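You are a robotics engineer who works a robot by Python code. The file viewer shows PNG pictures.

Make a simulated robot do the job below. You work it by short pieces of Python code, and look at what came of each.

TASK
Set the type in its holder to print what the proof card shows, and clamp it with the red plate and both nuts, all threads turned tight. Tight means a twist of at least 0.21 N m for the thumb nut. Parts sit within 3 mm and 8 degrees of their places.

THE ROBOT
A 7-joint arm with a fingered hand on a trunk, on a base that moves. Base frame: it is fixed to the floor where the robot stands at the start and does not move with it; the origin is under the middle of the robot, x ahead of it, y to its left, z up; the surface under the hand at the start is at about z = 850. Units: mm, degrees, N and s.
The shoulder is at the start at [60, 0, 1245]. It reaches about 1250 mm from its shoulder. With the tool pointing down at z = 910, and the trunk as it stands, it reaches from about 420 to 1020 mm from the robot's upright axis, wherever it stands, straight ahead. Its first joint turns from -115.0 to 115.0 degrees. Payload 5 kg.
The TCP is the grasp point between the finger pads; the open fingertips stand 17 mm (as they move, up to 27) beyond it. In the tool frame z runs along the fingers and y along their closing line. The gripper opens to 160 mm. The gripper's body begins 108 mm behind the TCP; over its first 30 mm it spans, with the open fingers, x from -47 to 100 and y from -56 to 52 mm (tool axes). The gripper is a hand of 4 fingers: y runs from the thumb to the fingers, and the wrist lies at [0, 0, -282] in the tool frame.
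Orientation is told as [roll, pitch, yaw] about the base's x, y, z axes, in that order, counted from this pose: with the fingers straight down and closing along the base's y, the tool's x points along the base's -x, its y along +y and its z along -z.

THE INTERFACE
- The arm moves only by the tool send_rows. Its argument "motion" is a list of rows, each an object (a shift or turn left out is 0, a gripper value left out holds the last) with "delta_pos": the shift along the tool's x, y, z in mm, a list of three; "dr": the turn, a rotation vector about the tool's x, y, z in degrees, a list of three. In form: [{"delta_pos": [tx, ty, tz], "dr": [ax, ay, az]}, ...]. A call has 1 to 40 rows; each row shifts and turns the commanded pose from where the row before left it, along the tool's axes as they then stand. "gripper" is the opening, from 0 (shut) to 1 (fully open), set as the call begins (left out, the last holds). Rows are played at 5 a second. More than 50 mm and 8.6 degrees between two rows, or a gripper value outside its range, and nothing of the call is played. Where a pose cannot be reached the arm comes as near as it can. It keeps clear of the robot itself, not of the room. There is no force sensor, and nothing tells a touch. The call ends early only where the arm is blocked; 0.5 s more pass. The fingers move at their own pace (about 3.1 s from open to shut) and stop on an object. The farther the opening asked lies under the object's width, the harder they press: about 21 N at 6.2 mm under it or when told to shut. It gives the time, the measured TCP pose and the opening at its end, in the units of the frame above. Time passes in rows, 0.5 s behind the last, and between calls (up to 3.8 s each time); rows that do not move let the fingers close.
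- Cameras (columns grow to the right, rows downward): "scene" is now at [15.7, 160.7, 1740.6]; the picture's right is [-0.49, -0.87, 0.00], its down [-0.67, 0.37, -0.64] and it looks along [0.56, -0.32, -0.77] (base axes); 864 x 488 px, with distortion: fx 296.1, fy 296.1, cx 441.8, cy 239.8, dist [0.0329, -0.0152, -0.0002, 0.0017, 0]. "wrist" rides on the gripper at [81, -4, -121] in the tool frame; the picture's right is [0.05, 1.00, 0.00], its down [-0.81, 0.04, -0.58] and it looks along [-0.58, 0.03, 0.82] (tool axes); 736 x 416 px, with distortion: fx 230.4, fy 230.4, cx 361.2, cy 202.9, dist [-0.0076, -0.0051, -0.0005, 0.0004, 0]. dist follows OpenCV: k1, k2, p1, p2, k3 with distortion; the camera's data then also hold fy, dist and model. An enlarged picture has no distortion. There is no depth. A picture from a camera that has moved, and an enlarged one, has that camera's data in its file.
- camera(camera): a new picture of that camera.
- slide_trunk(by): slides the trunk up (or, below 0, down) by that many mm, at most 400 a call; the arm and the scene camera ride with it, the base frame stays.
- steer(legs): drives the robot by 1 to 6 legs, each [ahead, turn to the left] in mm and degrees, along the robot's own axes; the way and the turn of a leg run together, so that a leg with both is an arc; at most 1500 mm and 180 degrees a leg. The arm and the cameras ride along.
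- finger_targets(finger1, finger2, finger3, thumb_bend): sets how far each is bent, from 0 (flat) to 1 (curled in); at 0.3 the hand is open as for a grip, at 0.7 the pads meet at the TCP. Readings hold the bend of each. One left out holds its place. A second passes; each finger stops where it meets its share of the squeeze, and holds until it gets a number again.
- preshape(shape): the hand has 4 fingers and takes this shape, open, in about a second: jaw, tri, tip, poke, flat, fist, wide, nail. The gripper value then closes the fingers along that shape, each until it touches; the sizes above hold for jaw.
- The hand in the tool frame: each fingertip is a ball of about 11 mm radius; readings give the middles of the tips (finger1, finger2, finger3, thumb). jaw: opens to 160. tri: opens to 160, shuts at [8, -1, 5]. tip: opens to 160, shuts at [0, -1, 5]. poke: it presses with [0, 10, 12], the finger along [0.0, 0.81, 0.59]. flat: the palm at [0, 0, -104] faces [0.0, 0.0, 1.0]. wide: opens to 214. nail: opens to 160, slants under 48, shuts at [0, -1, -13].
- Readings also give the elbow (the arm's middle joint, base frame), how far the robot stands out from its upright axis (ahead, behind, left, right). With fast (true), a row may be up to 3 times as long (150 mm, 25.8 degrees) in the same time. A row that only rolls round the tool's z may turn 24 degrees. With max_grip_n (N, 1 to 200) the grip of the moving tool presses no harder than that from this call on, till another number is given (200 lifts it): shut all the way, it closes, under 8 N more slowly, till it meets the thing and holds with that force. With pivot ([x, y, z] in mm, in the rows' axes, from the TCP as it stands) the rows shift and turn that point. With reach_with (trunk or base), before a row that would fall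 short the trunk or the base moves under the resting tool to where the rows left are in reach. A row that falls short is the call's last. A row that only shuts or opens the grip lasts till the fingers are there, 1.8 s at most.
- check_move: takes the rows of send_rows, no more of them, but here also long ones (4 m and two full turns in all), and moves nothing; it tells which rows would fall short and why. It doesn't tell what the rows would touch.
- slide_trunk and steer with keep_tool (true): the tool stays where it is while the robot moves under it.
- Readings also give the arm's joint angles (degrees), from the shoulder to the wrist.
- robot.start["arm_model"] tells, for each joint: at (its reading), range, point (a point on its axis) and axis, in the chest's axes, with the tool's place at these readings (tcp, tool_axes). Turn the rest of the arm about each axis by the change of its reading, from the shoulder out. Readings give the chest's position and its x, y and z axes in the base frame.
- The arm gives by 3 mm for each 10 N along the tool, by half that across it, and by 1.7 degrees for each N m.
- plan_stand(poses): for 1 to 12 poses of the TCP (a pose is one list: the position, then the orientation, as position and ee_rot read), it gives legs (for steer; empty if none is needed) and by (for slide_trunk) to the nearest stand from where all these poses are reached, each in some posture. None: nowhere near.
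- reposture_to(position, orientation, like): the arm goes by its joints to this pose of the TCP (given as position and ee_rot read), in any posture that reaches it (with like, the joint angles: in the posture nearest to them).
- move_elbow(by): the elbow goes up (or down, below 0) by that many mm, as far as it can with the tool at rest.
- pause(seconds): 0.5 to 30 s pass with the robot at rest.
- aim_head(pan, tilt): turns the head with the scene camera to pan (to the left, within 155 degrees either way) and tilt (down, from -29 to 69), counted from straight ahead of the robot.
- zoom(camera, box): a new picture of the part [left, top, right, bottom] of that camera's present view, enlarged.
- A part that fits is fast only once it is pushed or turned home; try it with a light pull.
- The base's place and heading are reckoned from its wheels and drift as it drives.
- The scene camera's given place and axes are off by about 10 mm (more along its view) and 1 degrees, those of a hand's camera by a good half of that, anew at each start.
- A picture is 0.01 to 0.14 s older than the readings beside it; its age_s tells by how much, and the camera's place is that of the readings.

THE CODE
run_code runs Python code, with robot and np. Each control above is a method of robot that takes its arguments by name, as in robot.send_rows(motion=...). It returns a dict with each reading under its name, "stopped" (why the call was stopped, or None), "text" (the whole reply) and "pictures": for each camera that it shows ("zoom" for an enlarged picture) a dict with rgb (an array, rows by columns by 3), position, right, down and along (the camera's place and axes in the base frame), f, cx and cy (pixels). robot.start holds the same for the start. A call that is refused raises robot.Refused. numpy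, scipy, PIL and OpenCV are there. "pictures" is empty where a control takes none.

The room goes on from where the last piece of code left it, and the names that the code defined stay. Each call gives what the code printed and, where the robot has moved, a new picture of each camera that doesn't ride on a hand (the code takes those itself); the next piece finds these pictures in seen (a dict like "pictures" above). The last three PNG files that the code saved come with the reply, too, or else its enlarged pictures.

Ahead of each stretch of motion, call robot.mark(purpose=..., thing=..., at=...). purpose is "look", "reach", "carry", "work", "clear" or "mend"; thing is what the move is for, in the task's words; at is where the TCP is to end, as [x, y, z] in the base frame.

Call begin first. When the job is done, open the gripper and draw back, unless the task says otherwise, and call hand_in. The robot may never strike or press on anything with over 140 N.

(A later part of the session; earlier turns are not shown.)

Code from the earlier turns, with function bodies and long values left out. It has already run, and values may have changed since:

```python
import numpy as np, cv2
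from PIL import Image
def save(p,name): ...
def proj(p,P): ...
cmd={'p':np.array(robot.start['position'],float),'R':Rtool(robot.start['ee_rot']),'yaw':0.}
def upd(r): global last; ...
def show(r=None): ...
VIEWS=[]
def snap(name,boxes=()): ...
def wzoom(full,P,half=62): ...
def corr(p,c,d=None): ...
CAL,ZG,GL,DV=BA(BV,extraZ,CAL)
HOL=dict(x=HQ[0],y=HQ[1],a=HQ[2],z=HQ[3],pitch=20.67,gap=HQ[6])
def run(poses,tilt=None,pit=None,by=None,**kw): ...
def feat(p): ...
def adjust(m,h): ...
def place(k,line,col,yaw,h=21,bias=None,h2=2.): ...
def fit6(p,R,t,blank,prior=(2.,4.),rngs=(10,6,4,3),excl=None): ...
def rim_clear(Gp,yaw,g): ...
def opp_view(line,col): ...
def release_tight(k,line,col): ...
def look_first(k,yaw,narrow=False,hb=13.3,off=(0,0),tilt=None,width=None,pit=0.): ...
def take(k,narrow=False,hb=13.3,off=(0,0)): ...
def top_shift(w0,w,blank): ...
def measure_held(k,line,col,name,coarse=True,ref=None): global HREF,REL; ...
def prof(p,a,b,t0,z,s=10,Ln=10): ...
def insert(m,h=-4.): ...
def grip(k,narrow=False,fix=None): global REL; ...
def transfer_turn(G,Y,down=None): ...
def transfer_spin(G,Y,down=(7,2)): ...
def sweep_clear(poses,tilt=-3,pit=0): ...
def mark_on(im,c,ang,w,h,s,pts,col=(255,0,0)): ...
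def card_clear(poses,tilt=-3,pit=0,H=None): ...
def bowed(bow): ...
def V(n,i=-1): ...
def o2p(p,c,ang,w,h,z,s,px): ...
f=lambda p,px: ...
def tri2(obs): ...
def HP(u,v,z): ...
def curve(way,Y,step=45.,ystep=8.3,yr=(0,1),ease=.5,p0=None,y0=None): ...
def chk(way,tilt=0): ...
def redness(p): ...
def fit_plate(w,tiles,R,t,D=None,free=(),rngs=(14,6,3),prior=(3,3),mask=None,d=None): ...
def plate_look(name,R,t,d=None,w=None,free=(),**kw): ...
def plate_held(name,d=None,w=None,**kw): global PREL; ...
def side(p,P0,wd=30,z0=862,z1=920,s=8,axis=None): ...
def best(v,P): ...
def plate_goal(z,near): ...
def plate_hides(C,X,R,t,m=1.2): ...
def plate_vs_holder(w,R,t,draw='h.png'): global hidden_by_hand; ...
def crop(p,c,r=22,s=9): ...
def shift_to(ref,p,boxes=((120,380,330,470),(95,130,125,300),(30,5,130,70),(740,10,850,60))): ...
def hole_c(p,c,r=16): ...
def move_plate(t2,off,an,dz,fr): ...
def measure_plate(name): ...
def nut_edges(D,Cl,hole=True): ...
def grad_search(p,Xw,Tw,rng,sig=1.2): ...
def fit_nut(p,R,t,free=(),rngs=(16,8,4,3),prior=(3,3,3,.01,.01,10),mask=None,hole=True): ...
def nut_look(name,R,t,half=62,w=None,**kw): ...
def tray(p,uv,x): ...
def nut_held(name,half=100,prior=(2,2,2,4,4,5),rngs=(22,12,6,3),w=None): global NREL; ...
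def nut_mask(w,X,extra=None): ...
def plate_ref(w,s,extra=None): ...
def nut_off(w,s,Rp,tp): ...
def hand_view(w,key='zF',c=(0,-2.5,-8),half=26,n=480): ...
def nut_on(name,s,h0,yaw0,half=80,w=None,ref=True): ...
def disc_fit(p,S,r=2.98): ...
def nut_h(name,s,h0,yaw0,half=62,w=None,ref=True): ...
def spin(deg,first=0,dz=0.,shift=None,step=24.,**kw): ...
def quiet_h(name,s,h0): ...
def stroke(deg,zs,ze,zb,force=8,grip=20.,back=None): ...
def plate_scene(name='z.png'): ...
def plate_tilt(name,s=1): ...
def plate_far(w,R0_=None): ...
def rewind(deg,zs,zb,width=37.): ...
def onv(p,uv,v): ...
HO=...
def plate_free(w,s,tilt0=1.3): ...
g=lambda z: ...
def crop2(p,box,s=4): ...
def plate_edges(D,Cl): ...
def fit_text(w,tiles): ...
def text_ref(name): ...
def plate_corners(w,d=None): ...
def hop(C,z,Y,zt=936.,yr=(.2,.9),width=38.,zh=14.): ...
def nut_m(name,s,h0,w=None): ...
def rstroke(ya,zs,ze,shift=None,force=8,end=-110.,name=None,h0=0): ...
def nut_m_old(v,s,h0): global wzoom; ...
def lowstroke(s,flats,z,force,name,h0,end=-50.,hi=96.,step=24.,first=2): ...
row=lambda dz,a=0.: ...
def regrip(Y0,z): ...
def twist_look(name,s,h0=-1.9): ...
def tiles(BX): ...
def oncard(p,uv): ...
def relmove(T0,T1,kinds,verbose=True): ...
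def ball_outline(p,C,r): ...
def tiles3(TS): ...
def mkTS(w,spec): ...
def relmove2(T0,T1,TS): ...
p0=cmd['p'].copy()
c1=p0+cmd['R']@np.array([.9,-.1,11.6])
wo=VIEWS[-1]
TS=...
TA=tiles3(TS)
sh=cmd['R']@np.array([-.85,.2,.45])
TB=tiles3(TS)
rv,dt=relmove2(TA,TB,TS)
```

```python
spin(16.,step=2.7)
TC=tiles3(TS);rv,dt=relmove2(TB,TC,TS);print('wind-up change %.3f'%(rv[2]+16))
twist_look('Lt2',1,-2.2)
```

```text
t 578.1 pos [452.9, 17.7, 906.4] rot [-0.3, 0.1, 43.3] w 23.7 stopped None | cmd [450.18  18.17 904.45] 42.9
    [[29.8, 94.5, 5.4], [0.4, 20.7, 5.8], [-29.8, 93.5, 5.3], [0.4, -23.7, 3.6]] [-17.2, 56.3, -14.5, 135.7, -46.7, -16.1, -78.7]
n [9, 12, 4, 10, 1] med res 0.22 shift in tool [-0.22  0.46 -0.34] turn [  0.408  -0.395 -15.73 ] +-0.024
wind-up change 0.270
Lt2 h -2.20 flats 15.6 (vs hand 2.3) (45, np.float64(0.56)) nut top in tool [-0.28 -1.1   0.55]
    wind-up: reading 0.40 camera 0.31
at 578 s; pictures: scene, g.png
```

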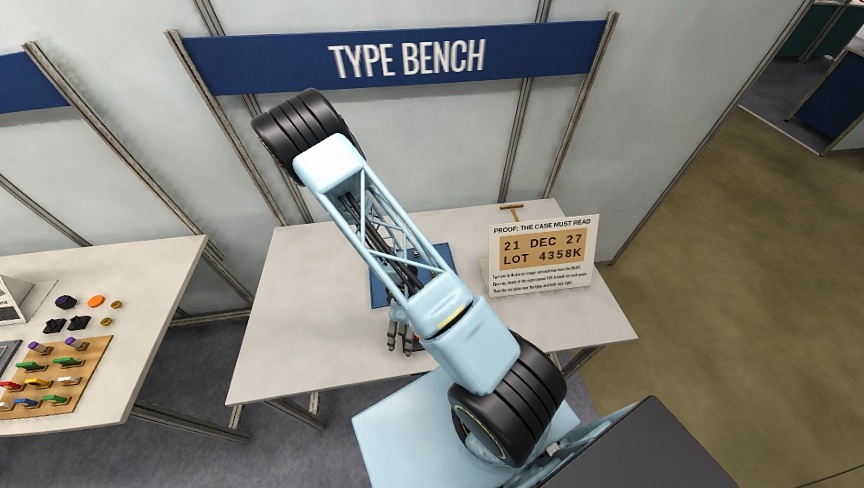

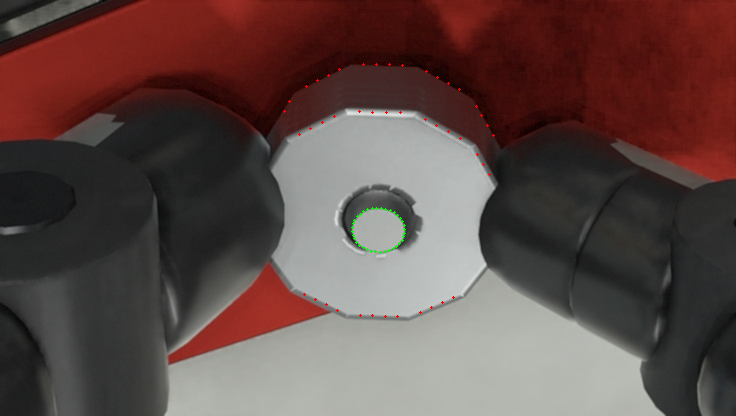

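```python
spin(12.,step=2.)
TD=tiles3(TS);rv,dt=relmove2(TC,TD,TS);print('wind-up change %.3f'%(rv[2]+12))
twist_look('Lt3',1,-2.2)
```

```text
t 579.8 pos [452.9, 17.4, 906.4] rot [-0.3, 0.2, 31.1] w 23.1 stopped None | cmd [450.18  18.17 904.45] 30.9
    [[29.8, 94.5, 5.4], [0.4, 20.7, 5.8], [-29.8, 93.5, 5.3], [0.4, -23.7, 3.6]] [-14.8, 55.8, -12.0, 135.6, -42.1, -14.3, -72.0]
n [10, 11, 5, 11, 0] med res 0.12 shift in tool [-0.11  0.01 -0.37] turn [  0.126   0.06  -12.166] +-0.017
wind-up change -0.166
Lt3 h -1.70 flats 1.9 (vs hand 0.8) (38, np.float64(0.64)) nut top in tool [-1.76 -0.94  2.27]
    wind-up: reading 0.20 camera 0.18
at 580 s; pictures: scene, g.png
```

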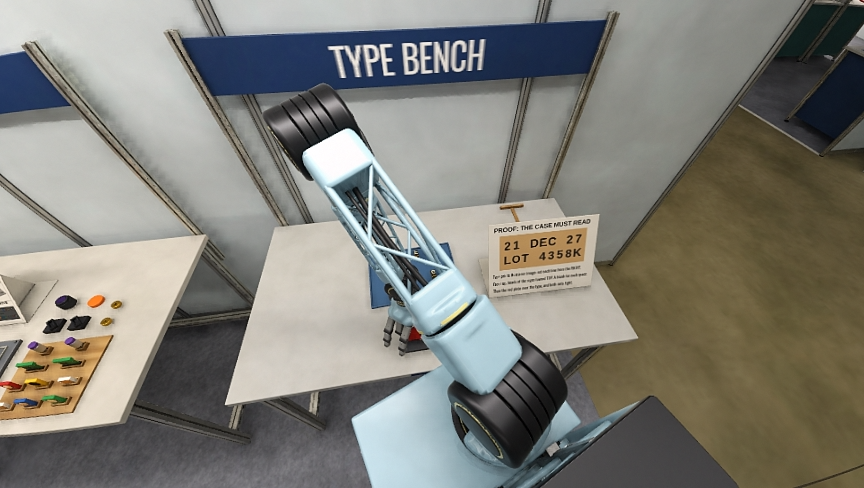

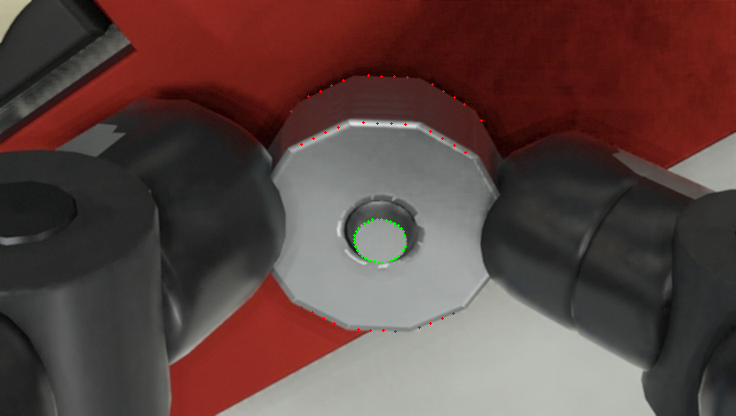

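```python
spin(24.,step=3.)
TE=tiles3(TS);rv,dt=relmove2(TD,TE,TS);print('wind-up change %.3f'%(rv[2]+24))
twist_look('Lt4',1,-2.2)
```

```text
t 581.7 pos [453.1, 16.7, 906.1] rot [0.0, 0.1, 7.7] w 22.8 stopped None | cmd [450.18  18.17 904.45] 6.9
    [[29.8, 94.5, 5.4], [-0.5, 21.6, 6.1], [-29.8, 93.5, 5.3], [0.4, -23.7, 3.6]] [-10.6, 55.2, -8.0, 135.4, -32.4, -12.1, -59.9]
n [7, 13, 8, 10, 9] med res 0.26 shift in tool [-1.47  0.42  0.12] turn [ -0.06   -0.175 -23.547] +-0.013
wind-up change 0.453
Lt4 h -2.00 flats 18.0 (vs hand 10.3) (39, np.float64(0.37)) nut top in tool [ 0.17 -0.9   1.26]
    wind-up: reading 0.80 camera 0.77
at 582 s; pictures: scene, g.png
```

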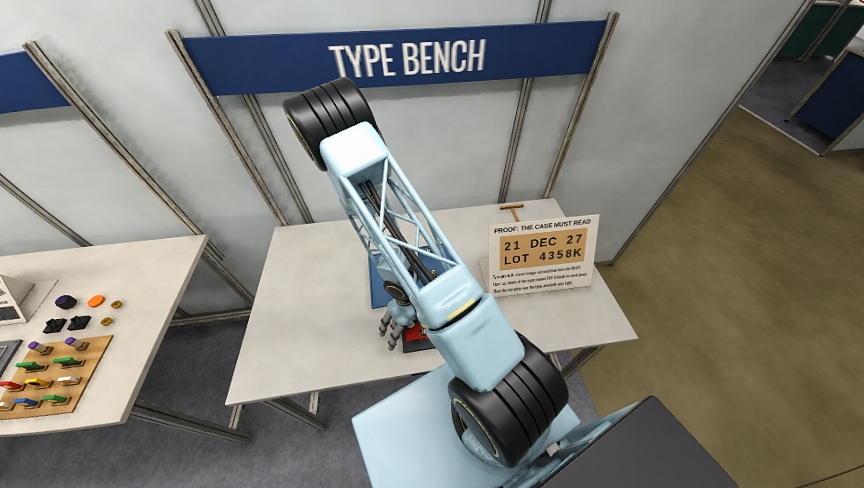

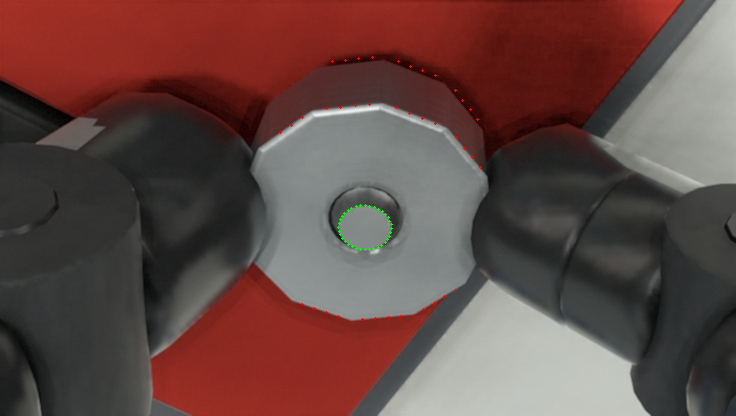

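```python
robot.mark(purpose="clear",thing="left thumb nut",at=cmd['p'].round(1).tolist())
spin(0,first=3,gripper=38/160)
TF=tiles3(TS);rv,dt=relmove2(TE,TF,TS);print('N m',-rv[2]/1.7)
twist_look('Lfree',1,-2.2);w=VIEWS[-1]
plate_corners(w)
```

```text
t 583.6 pos [452.6, 16.5, 905.9] rot [-0.2, 0.1, 7.0] w 38.0 stopped None | cmd [450.18  18.17 904.45] 6.9
    [[30.4, 124.0, -13.8], [0.1, 29.7, 5.5], [-29.8, 124.0, -14.7], [-0.1, -32.2, 3.9]] [-10.6, 55.2, -8.1, 135.5, -31.9, -12.2, -59.5]
n [8, 15, 15, 9, 10] med res 0.08 shift in tool [ 0.48 -0.13  0.17] turn [-0.072 -0.044 -0.809] +-0.008
N m 0.4756093716312282
Lfree h -1.90 flats 18.7 (vs hand 11.8) (60, np.float64(0.25)) nut top in tool [-0.45 -0.81  1.28]
    wind-up: reading 0.10 camera 0.04
plate [ 0.04  0.16 -0.34] (118, np.float64(0.27)) [[0.8, 126.0, 13.7], [-0.7, -123.2, 14.4]]
at 584 s; pictures: scene, g.png, a.png
```

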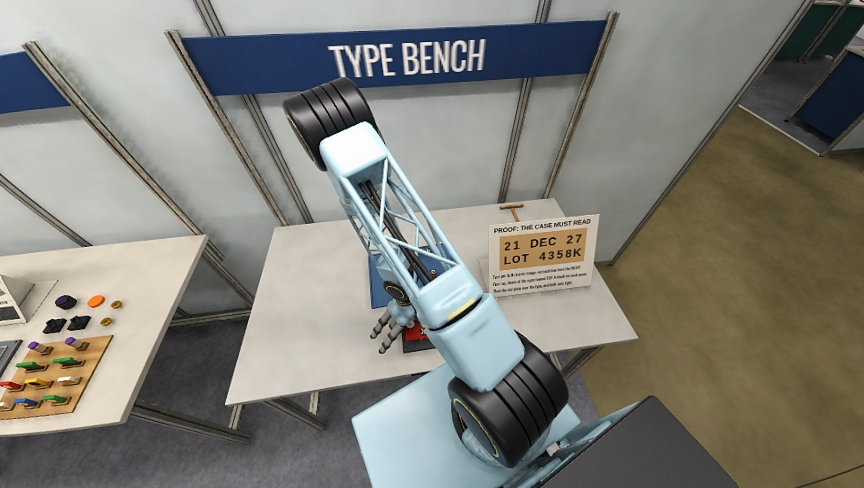

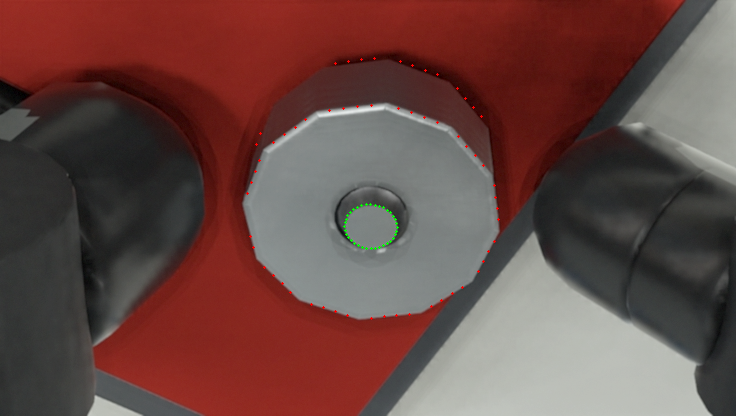

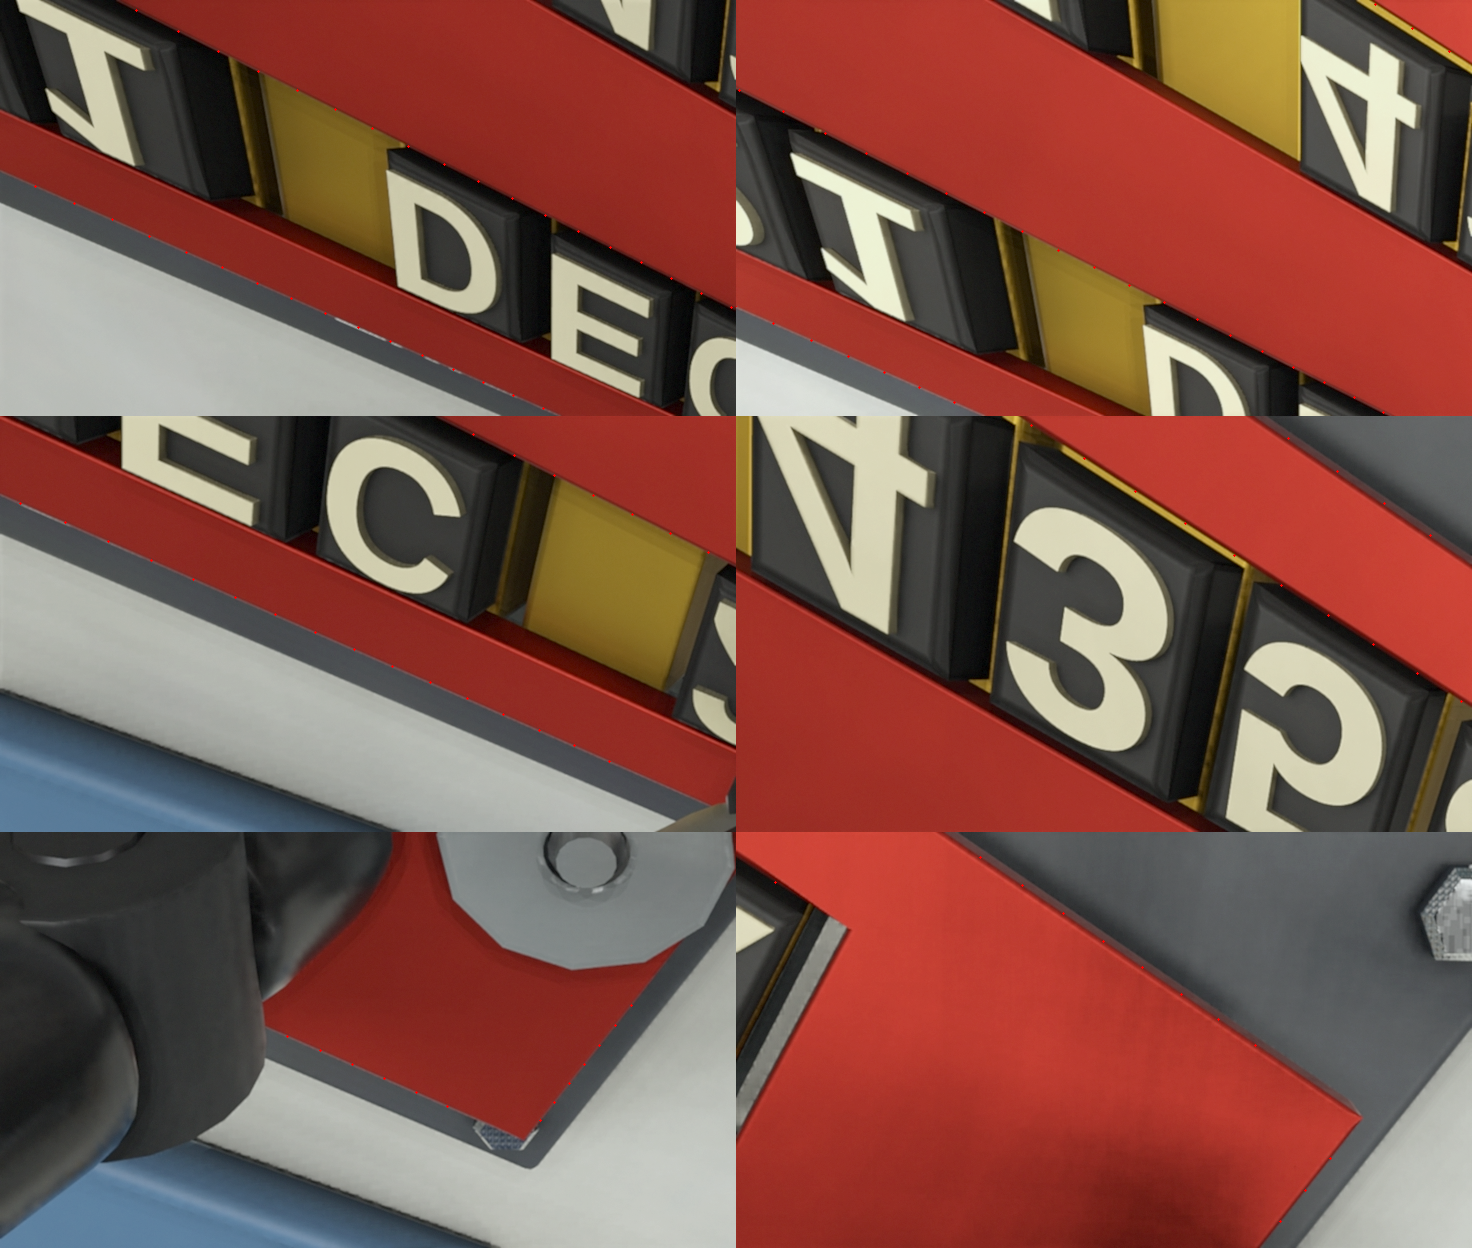

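```python
G=np.array([362.6,-215.0,903.2]);robot.mark(purpose="reach",thing="right thumb nut",at=G.tolist())
p0=cmd['p'].copy();y0=cmd['yaw'];zt=936.
ps0=[(p0+[0,0,6],y0),(np.r_[p0[:2],zt-12],y0)]
ps=curve([np.r_[p0[:2]*.9+G[:2]*.1,zt],np.r_[(p0[:2]+G[:2])/2,zt+4],np.r_[p0[:2]*.07+G[:2]*.93,zt],G+[0,0,22],G+[0,0,16]],57.,step=46,ease=.5,p0=ps0[-1][0],yr=(.1,.9))
ps1=[(G+[0,0,z],57.) for z in(9.,3.,0.)]
print(len(ps),card_clear(ps0+ps+ps1,0,0,HO))
run(ps0+ps+ps1);show()
twist_look('Ropen3',-1,-2.3);wo=VIEWS[-1]
Image.fromarray(wo['full']['rgb']).resize((1472,832),Image.LANCZOS).save('a.png')
```

```text
10 (87.0, [0, -50, -60], array([ 405., -242.,  963.]), 57)
t 586.9 pos [366.1, -217.4, 905.7] rot [0.0, 0.3, 57.0] w 38.2 stopped None | cmd [ 362.6 -215.   903.2] 57.0
Ropen3 h -2.45 flats 27.0 (vs hand 0.0) (68, np.float64(0.62)) nut top in tool [-0.29 -0.46  1.99]
    wind-up: reading 0.00 camera 0.03
at 587 s; pictures: scene, g.png, a.png
```

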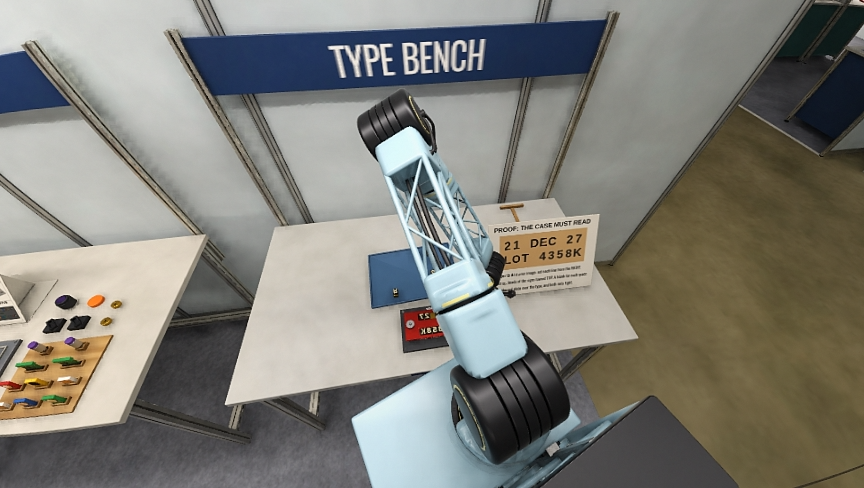

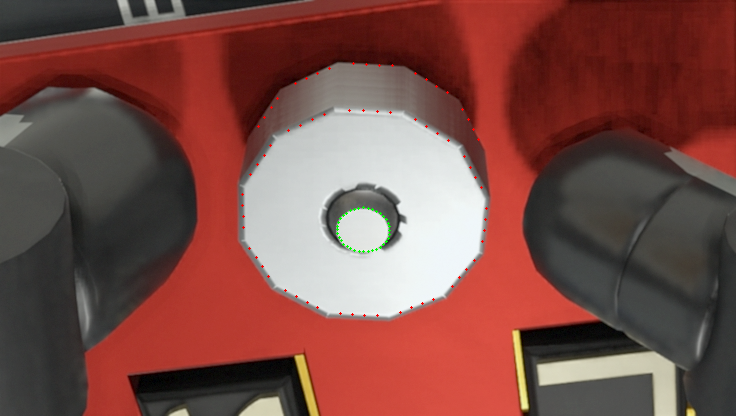

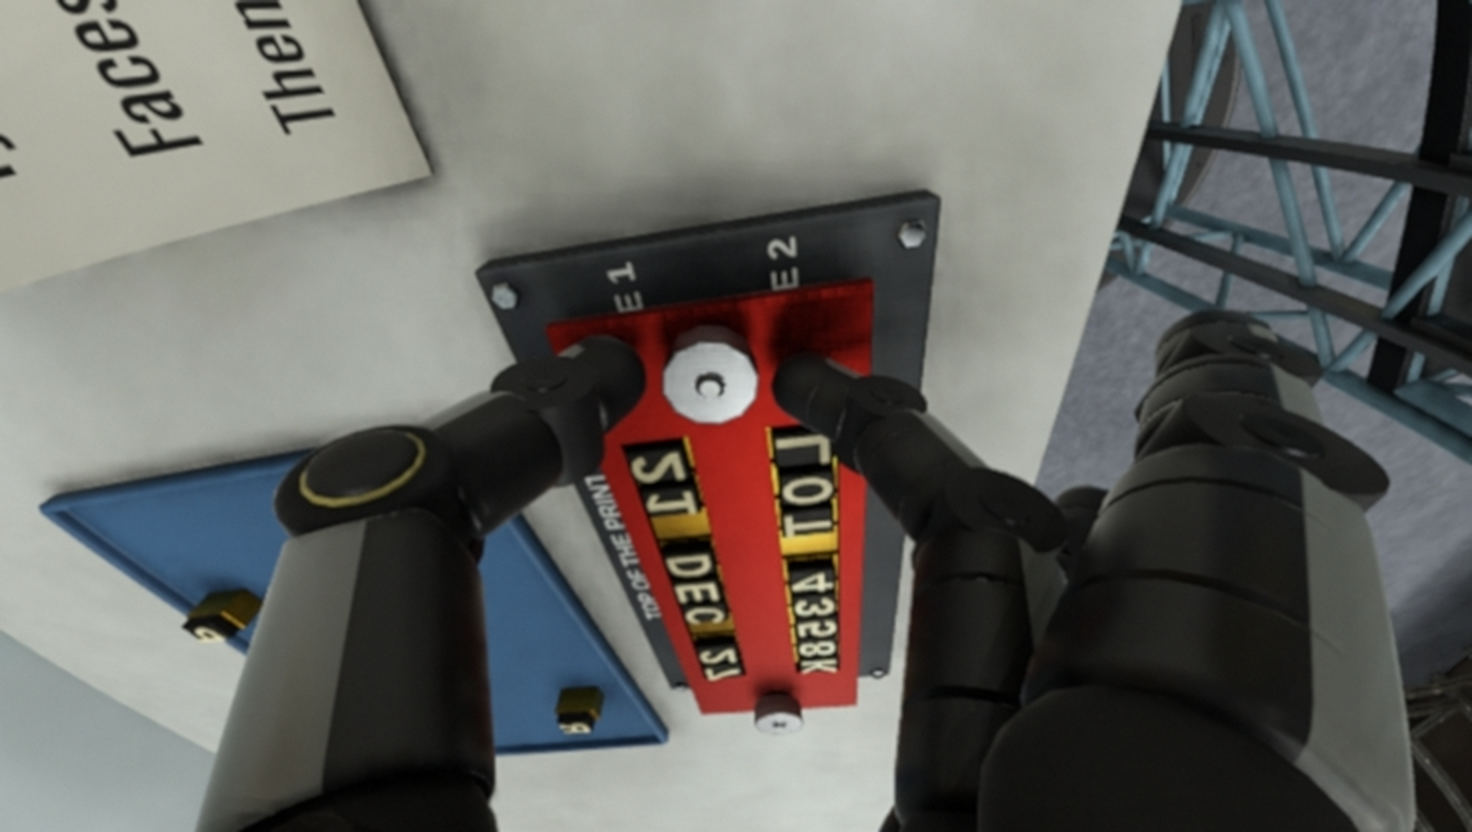

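```python
TS=mkTS(wo,[((285,145),58,(860.,'txt')),((425,128),58,(860.,'txt')),((335,240),55,(890.,'face')),((400,242),55,(890.,'face')),((378,308),66,(890.,'face')),((290,355),55,(883.,'face'))])
TA=tiles3(TS)
sh=cmd['R']@np.array([.3,.2,.4])
robot.mark(purpose="work",thing="right thumb nut",at=(cmd['p']+sh).round(1).tolist())
spin(8.,first=7,step=2.,shift=sh,gripper=0.,max_grip_n=200)
TB=tiles3(TS);rv,dt=relmove2(TA,TB,TS);print('wind-up %.3f'%(rv[2]+8))
twist_look('Rt7',-1,-2.3)
```

```text
t 590.0 pos [366.1, -217.1, 905.4] rot [-0.5, 0.1, 49.8] w 23.6 stopped None | cmd [ 362.27 -215.14  902.8 ] 49.0
    [[29.7, 94.6, 4.1], [1.1, 21.8, 6.4], [-30.5, 94.0, 5.0], [0.0, -23.6, 4.2]] [4.0, 62.5, -30.3, 137.9, -59.3, -31.1, -103.7]
n [19, 20, 19, 11, 40, 7] med res 0.37 shift in tool [-0.34  0.64  0.34] turn [-0.123 -0.443 -7.23 ] +-0.007
wind-up 0.770
Rt7 h -2.45 flats 26.8 (vs hand 6.8) (43, np.float64(0.35)) nut top in tool [ 0.02 -0.75  1.57]
    wind-up: reading 0.80 camera 0.97
at 590 s; pictures: scene, g.png
```

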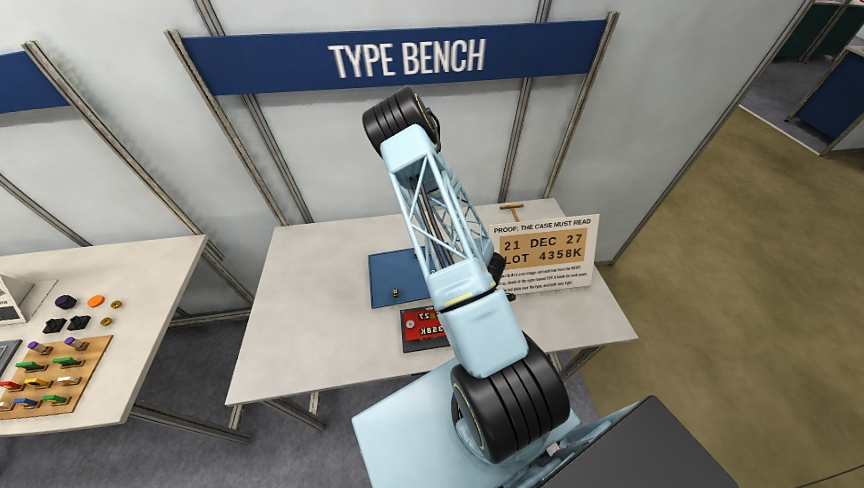

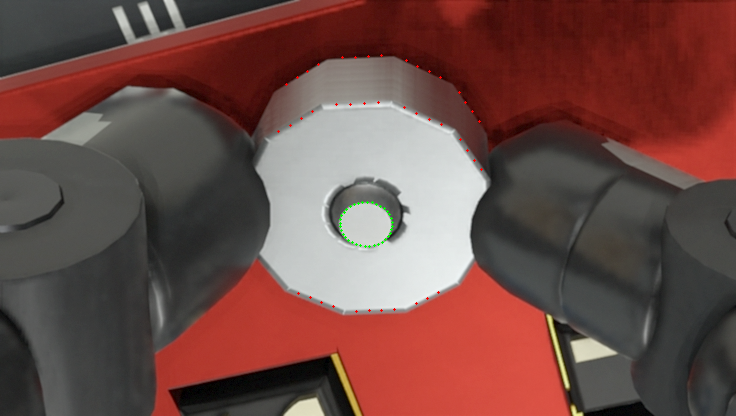

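```python
G=np.array([360.,-190.,1030.]);robot.mark(purpose="clear",thing="right thumb nut",at=G.tolist())
p0=cmd['p'].copy();y0=cmd['yaw']
ps0=[(p0,y0)]*4+[(p0+[0,0,6],y0),(p0+[0,0,20],y0)]
ps=curve([p0+[0,3,50],G],y0,step=40,ease=.4,p0=ps0[-1][0])
print(card_clear(ps0+ps,0,0,HO))
run(ps0+ps,gripper=70/160);show();print(last['fingertips'])
w=snap('final');fc=corr(w['full'],CAL)
z=wzoom(fc,HP(0,0,888),150)
Image.fromarray(np.vstack([w['full']['rgb'],z['rgb']])).resize((1104,1248),Image.LANCZOS).save('a.png')
zs=robot.zoom(camera='scene',box=[350,190,620,360])['pictures']['zoom'];save(zs,'z.png')
```

```text
(84.8, [0, -50, -60], array([ 400., -248.,  963.]), 49)
t 593.9 pos [361.7, -191.2, 1031.0] rot [-0.1, 0.3, 49.1] w 69.4 stopped None | cmd [ 360. -190. 1030.] 49.0
[[29.8, 124.9, -15.5], [-0.2, 45.1, 5.9], [-30.3, 125.0, -15.3], [-0.6, -47.8, 4.0]]
at 594 s; pictures: scene, a.png, z.png
```

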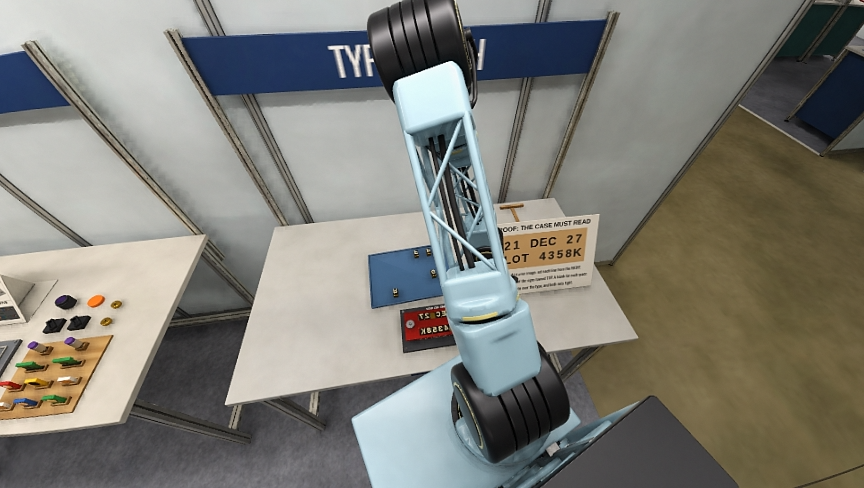

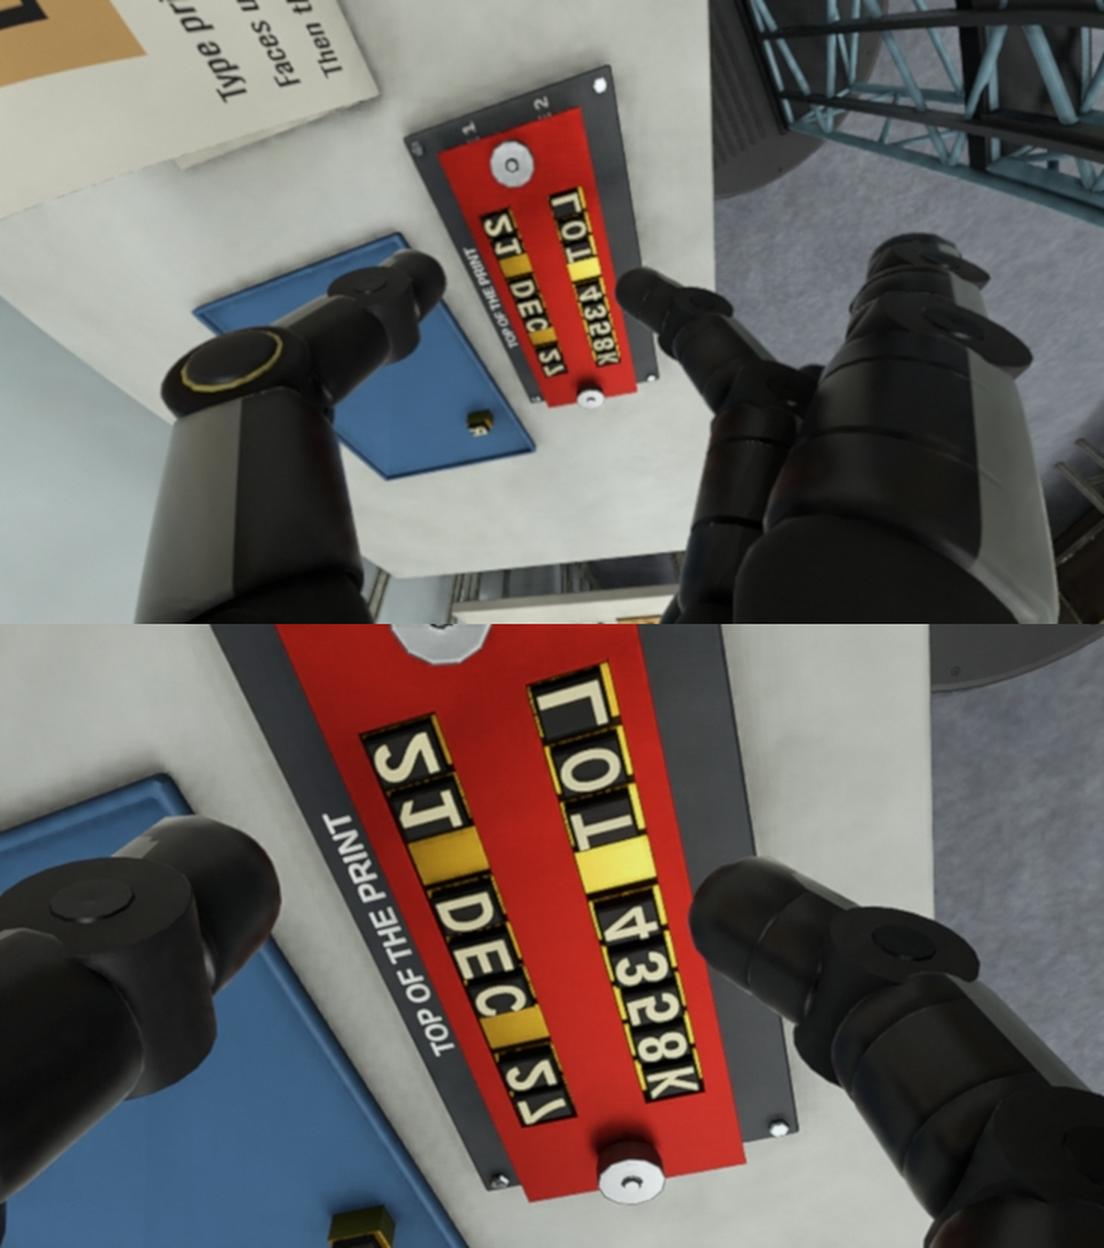

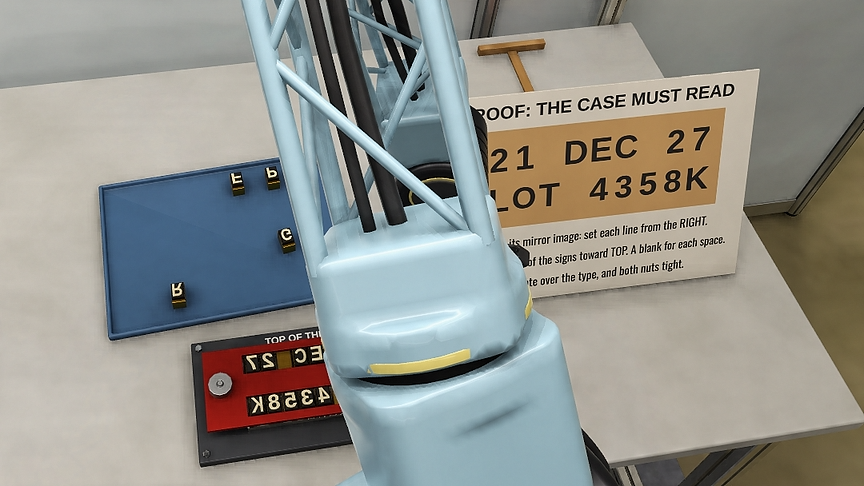

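```python
outs=[]
vs=np.arange(-155,155,.25);us=np.arange(62,-62,-.25);V_,U_=np.meshgrid(vs,us)   # v grows to the right: mirrored view
a_=np.radians(HOL['a']);O=HP(0,0,890.);eu=HP(1,0,890.)-O;ev=HP(0,1,890.)-O
X=O+U_[...,None]*eu+V_[...,None]*ev;out=np.zeros(X.shape,np.uint8)
for v0 in(-120,-60,0,60,120):
    zz=wzoom(fc,HP(0,v0,890),105);uv=proj(corr(zz,CAL),X.reshape(-1,3)).reshape(X.shape[:2]+(2,)).astype(np.float32)
    im=cv2.remap(zz['rgb'],uv[...,0],uv[...,1],cv2.INTER_CUBIC);m=(abs(V_-v0)<=(30 if abs(v0)<100 else 36))&((abs(V_)>=90)==(abs(v0)>100));out[m]=im[m]
Image.fromarray(out).save('a.png')
s0=robot.start['pictures']['scene'];s1=robot.camera(camera='scene')['pictures']['scene']
def top_(p):
    xs=np.arange(1000,200,-1.5);ys=np.arange(500,-900,-2.);Y,X=np.meshgrid(ys,xs);P=np.dstack([X,Y,X*0+853]);uv=proj(p,P.reshape(-1,3)).reshape(X.shape+(2,)).astype(np.float32)
    return cv2.remap(p['rgb'],uv[...,0],uv[...,1],cv2.INTER_CUBIC)
Image.fromarray(np.hstack([top_(s0),top_(s1)])).save('z.png')
```

```text
at 594 s; pictures: a.png, z.png
```

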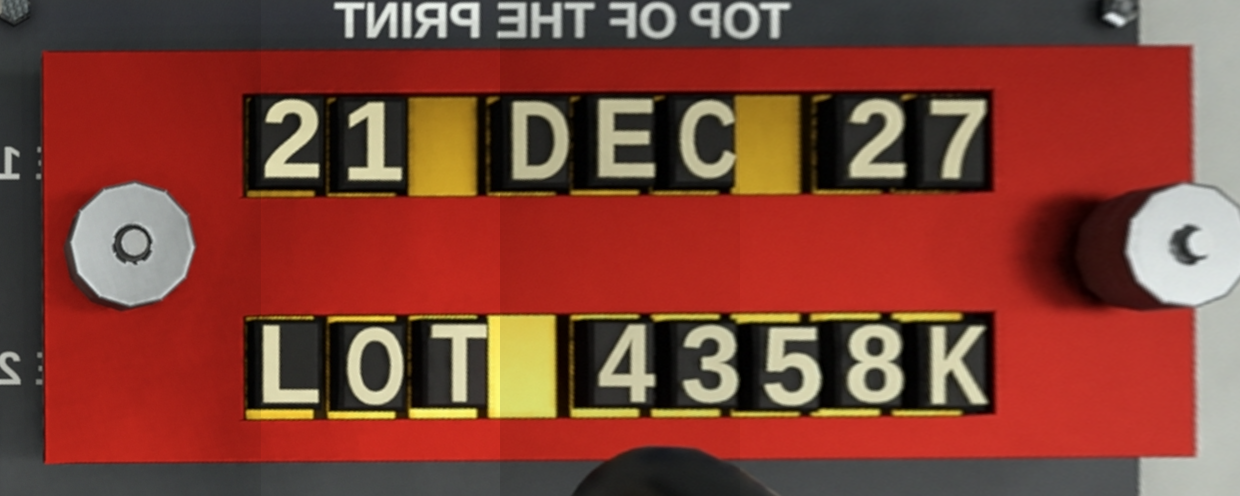

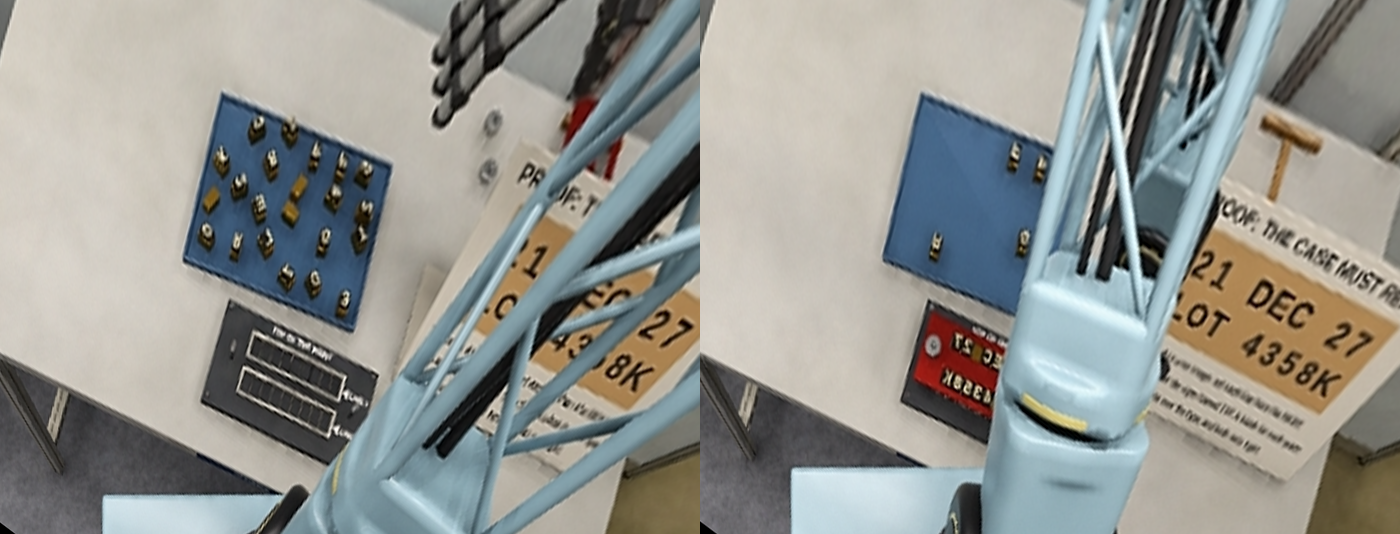

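Request:
hand_in()

```text
Handed in.
```

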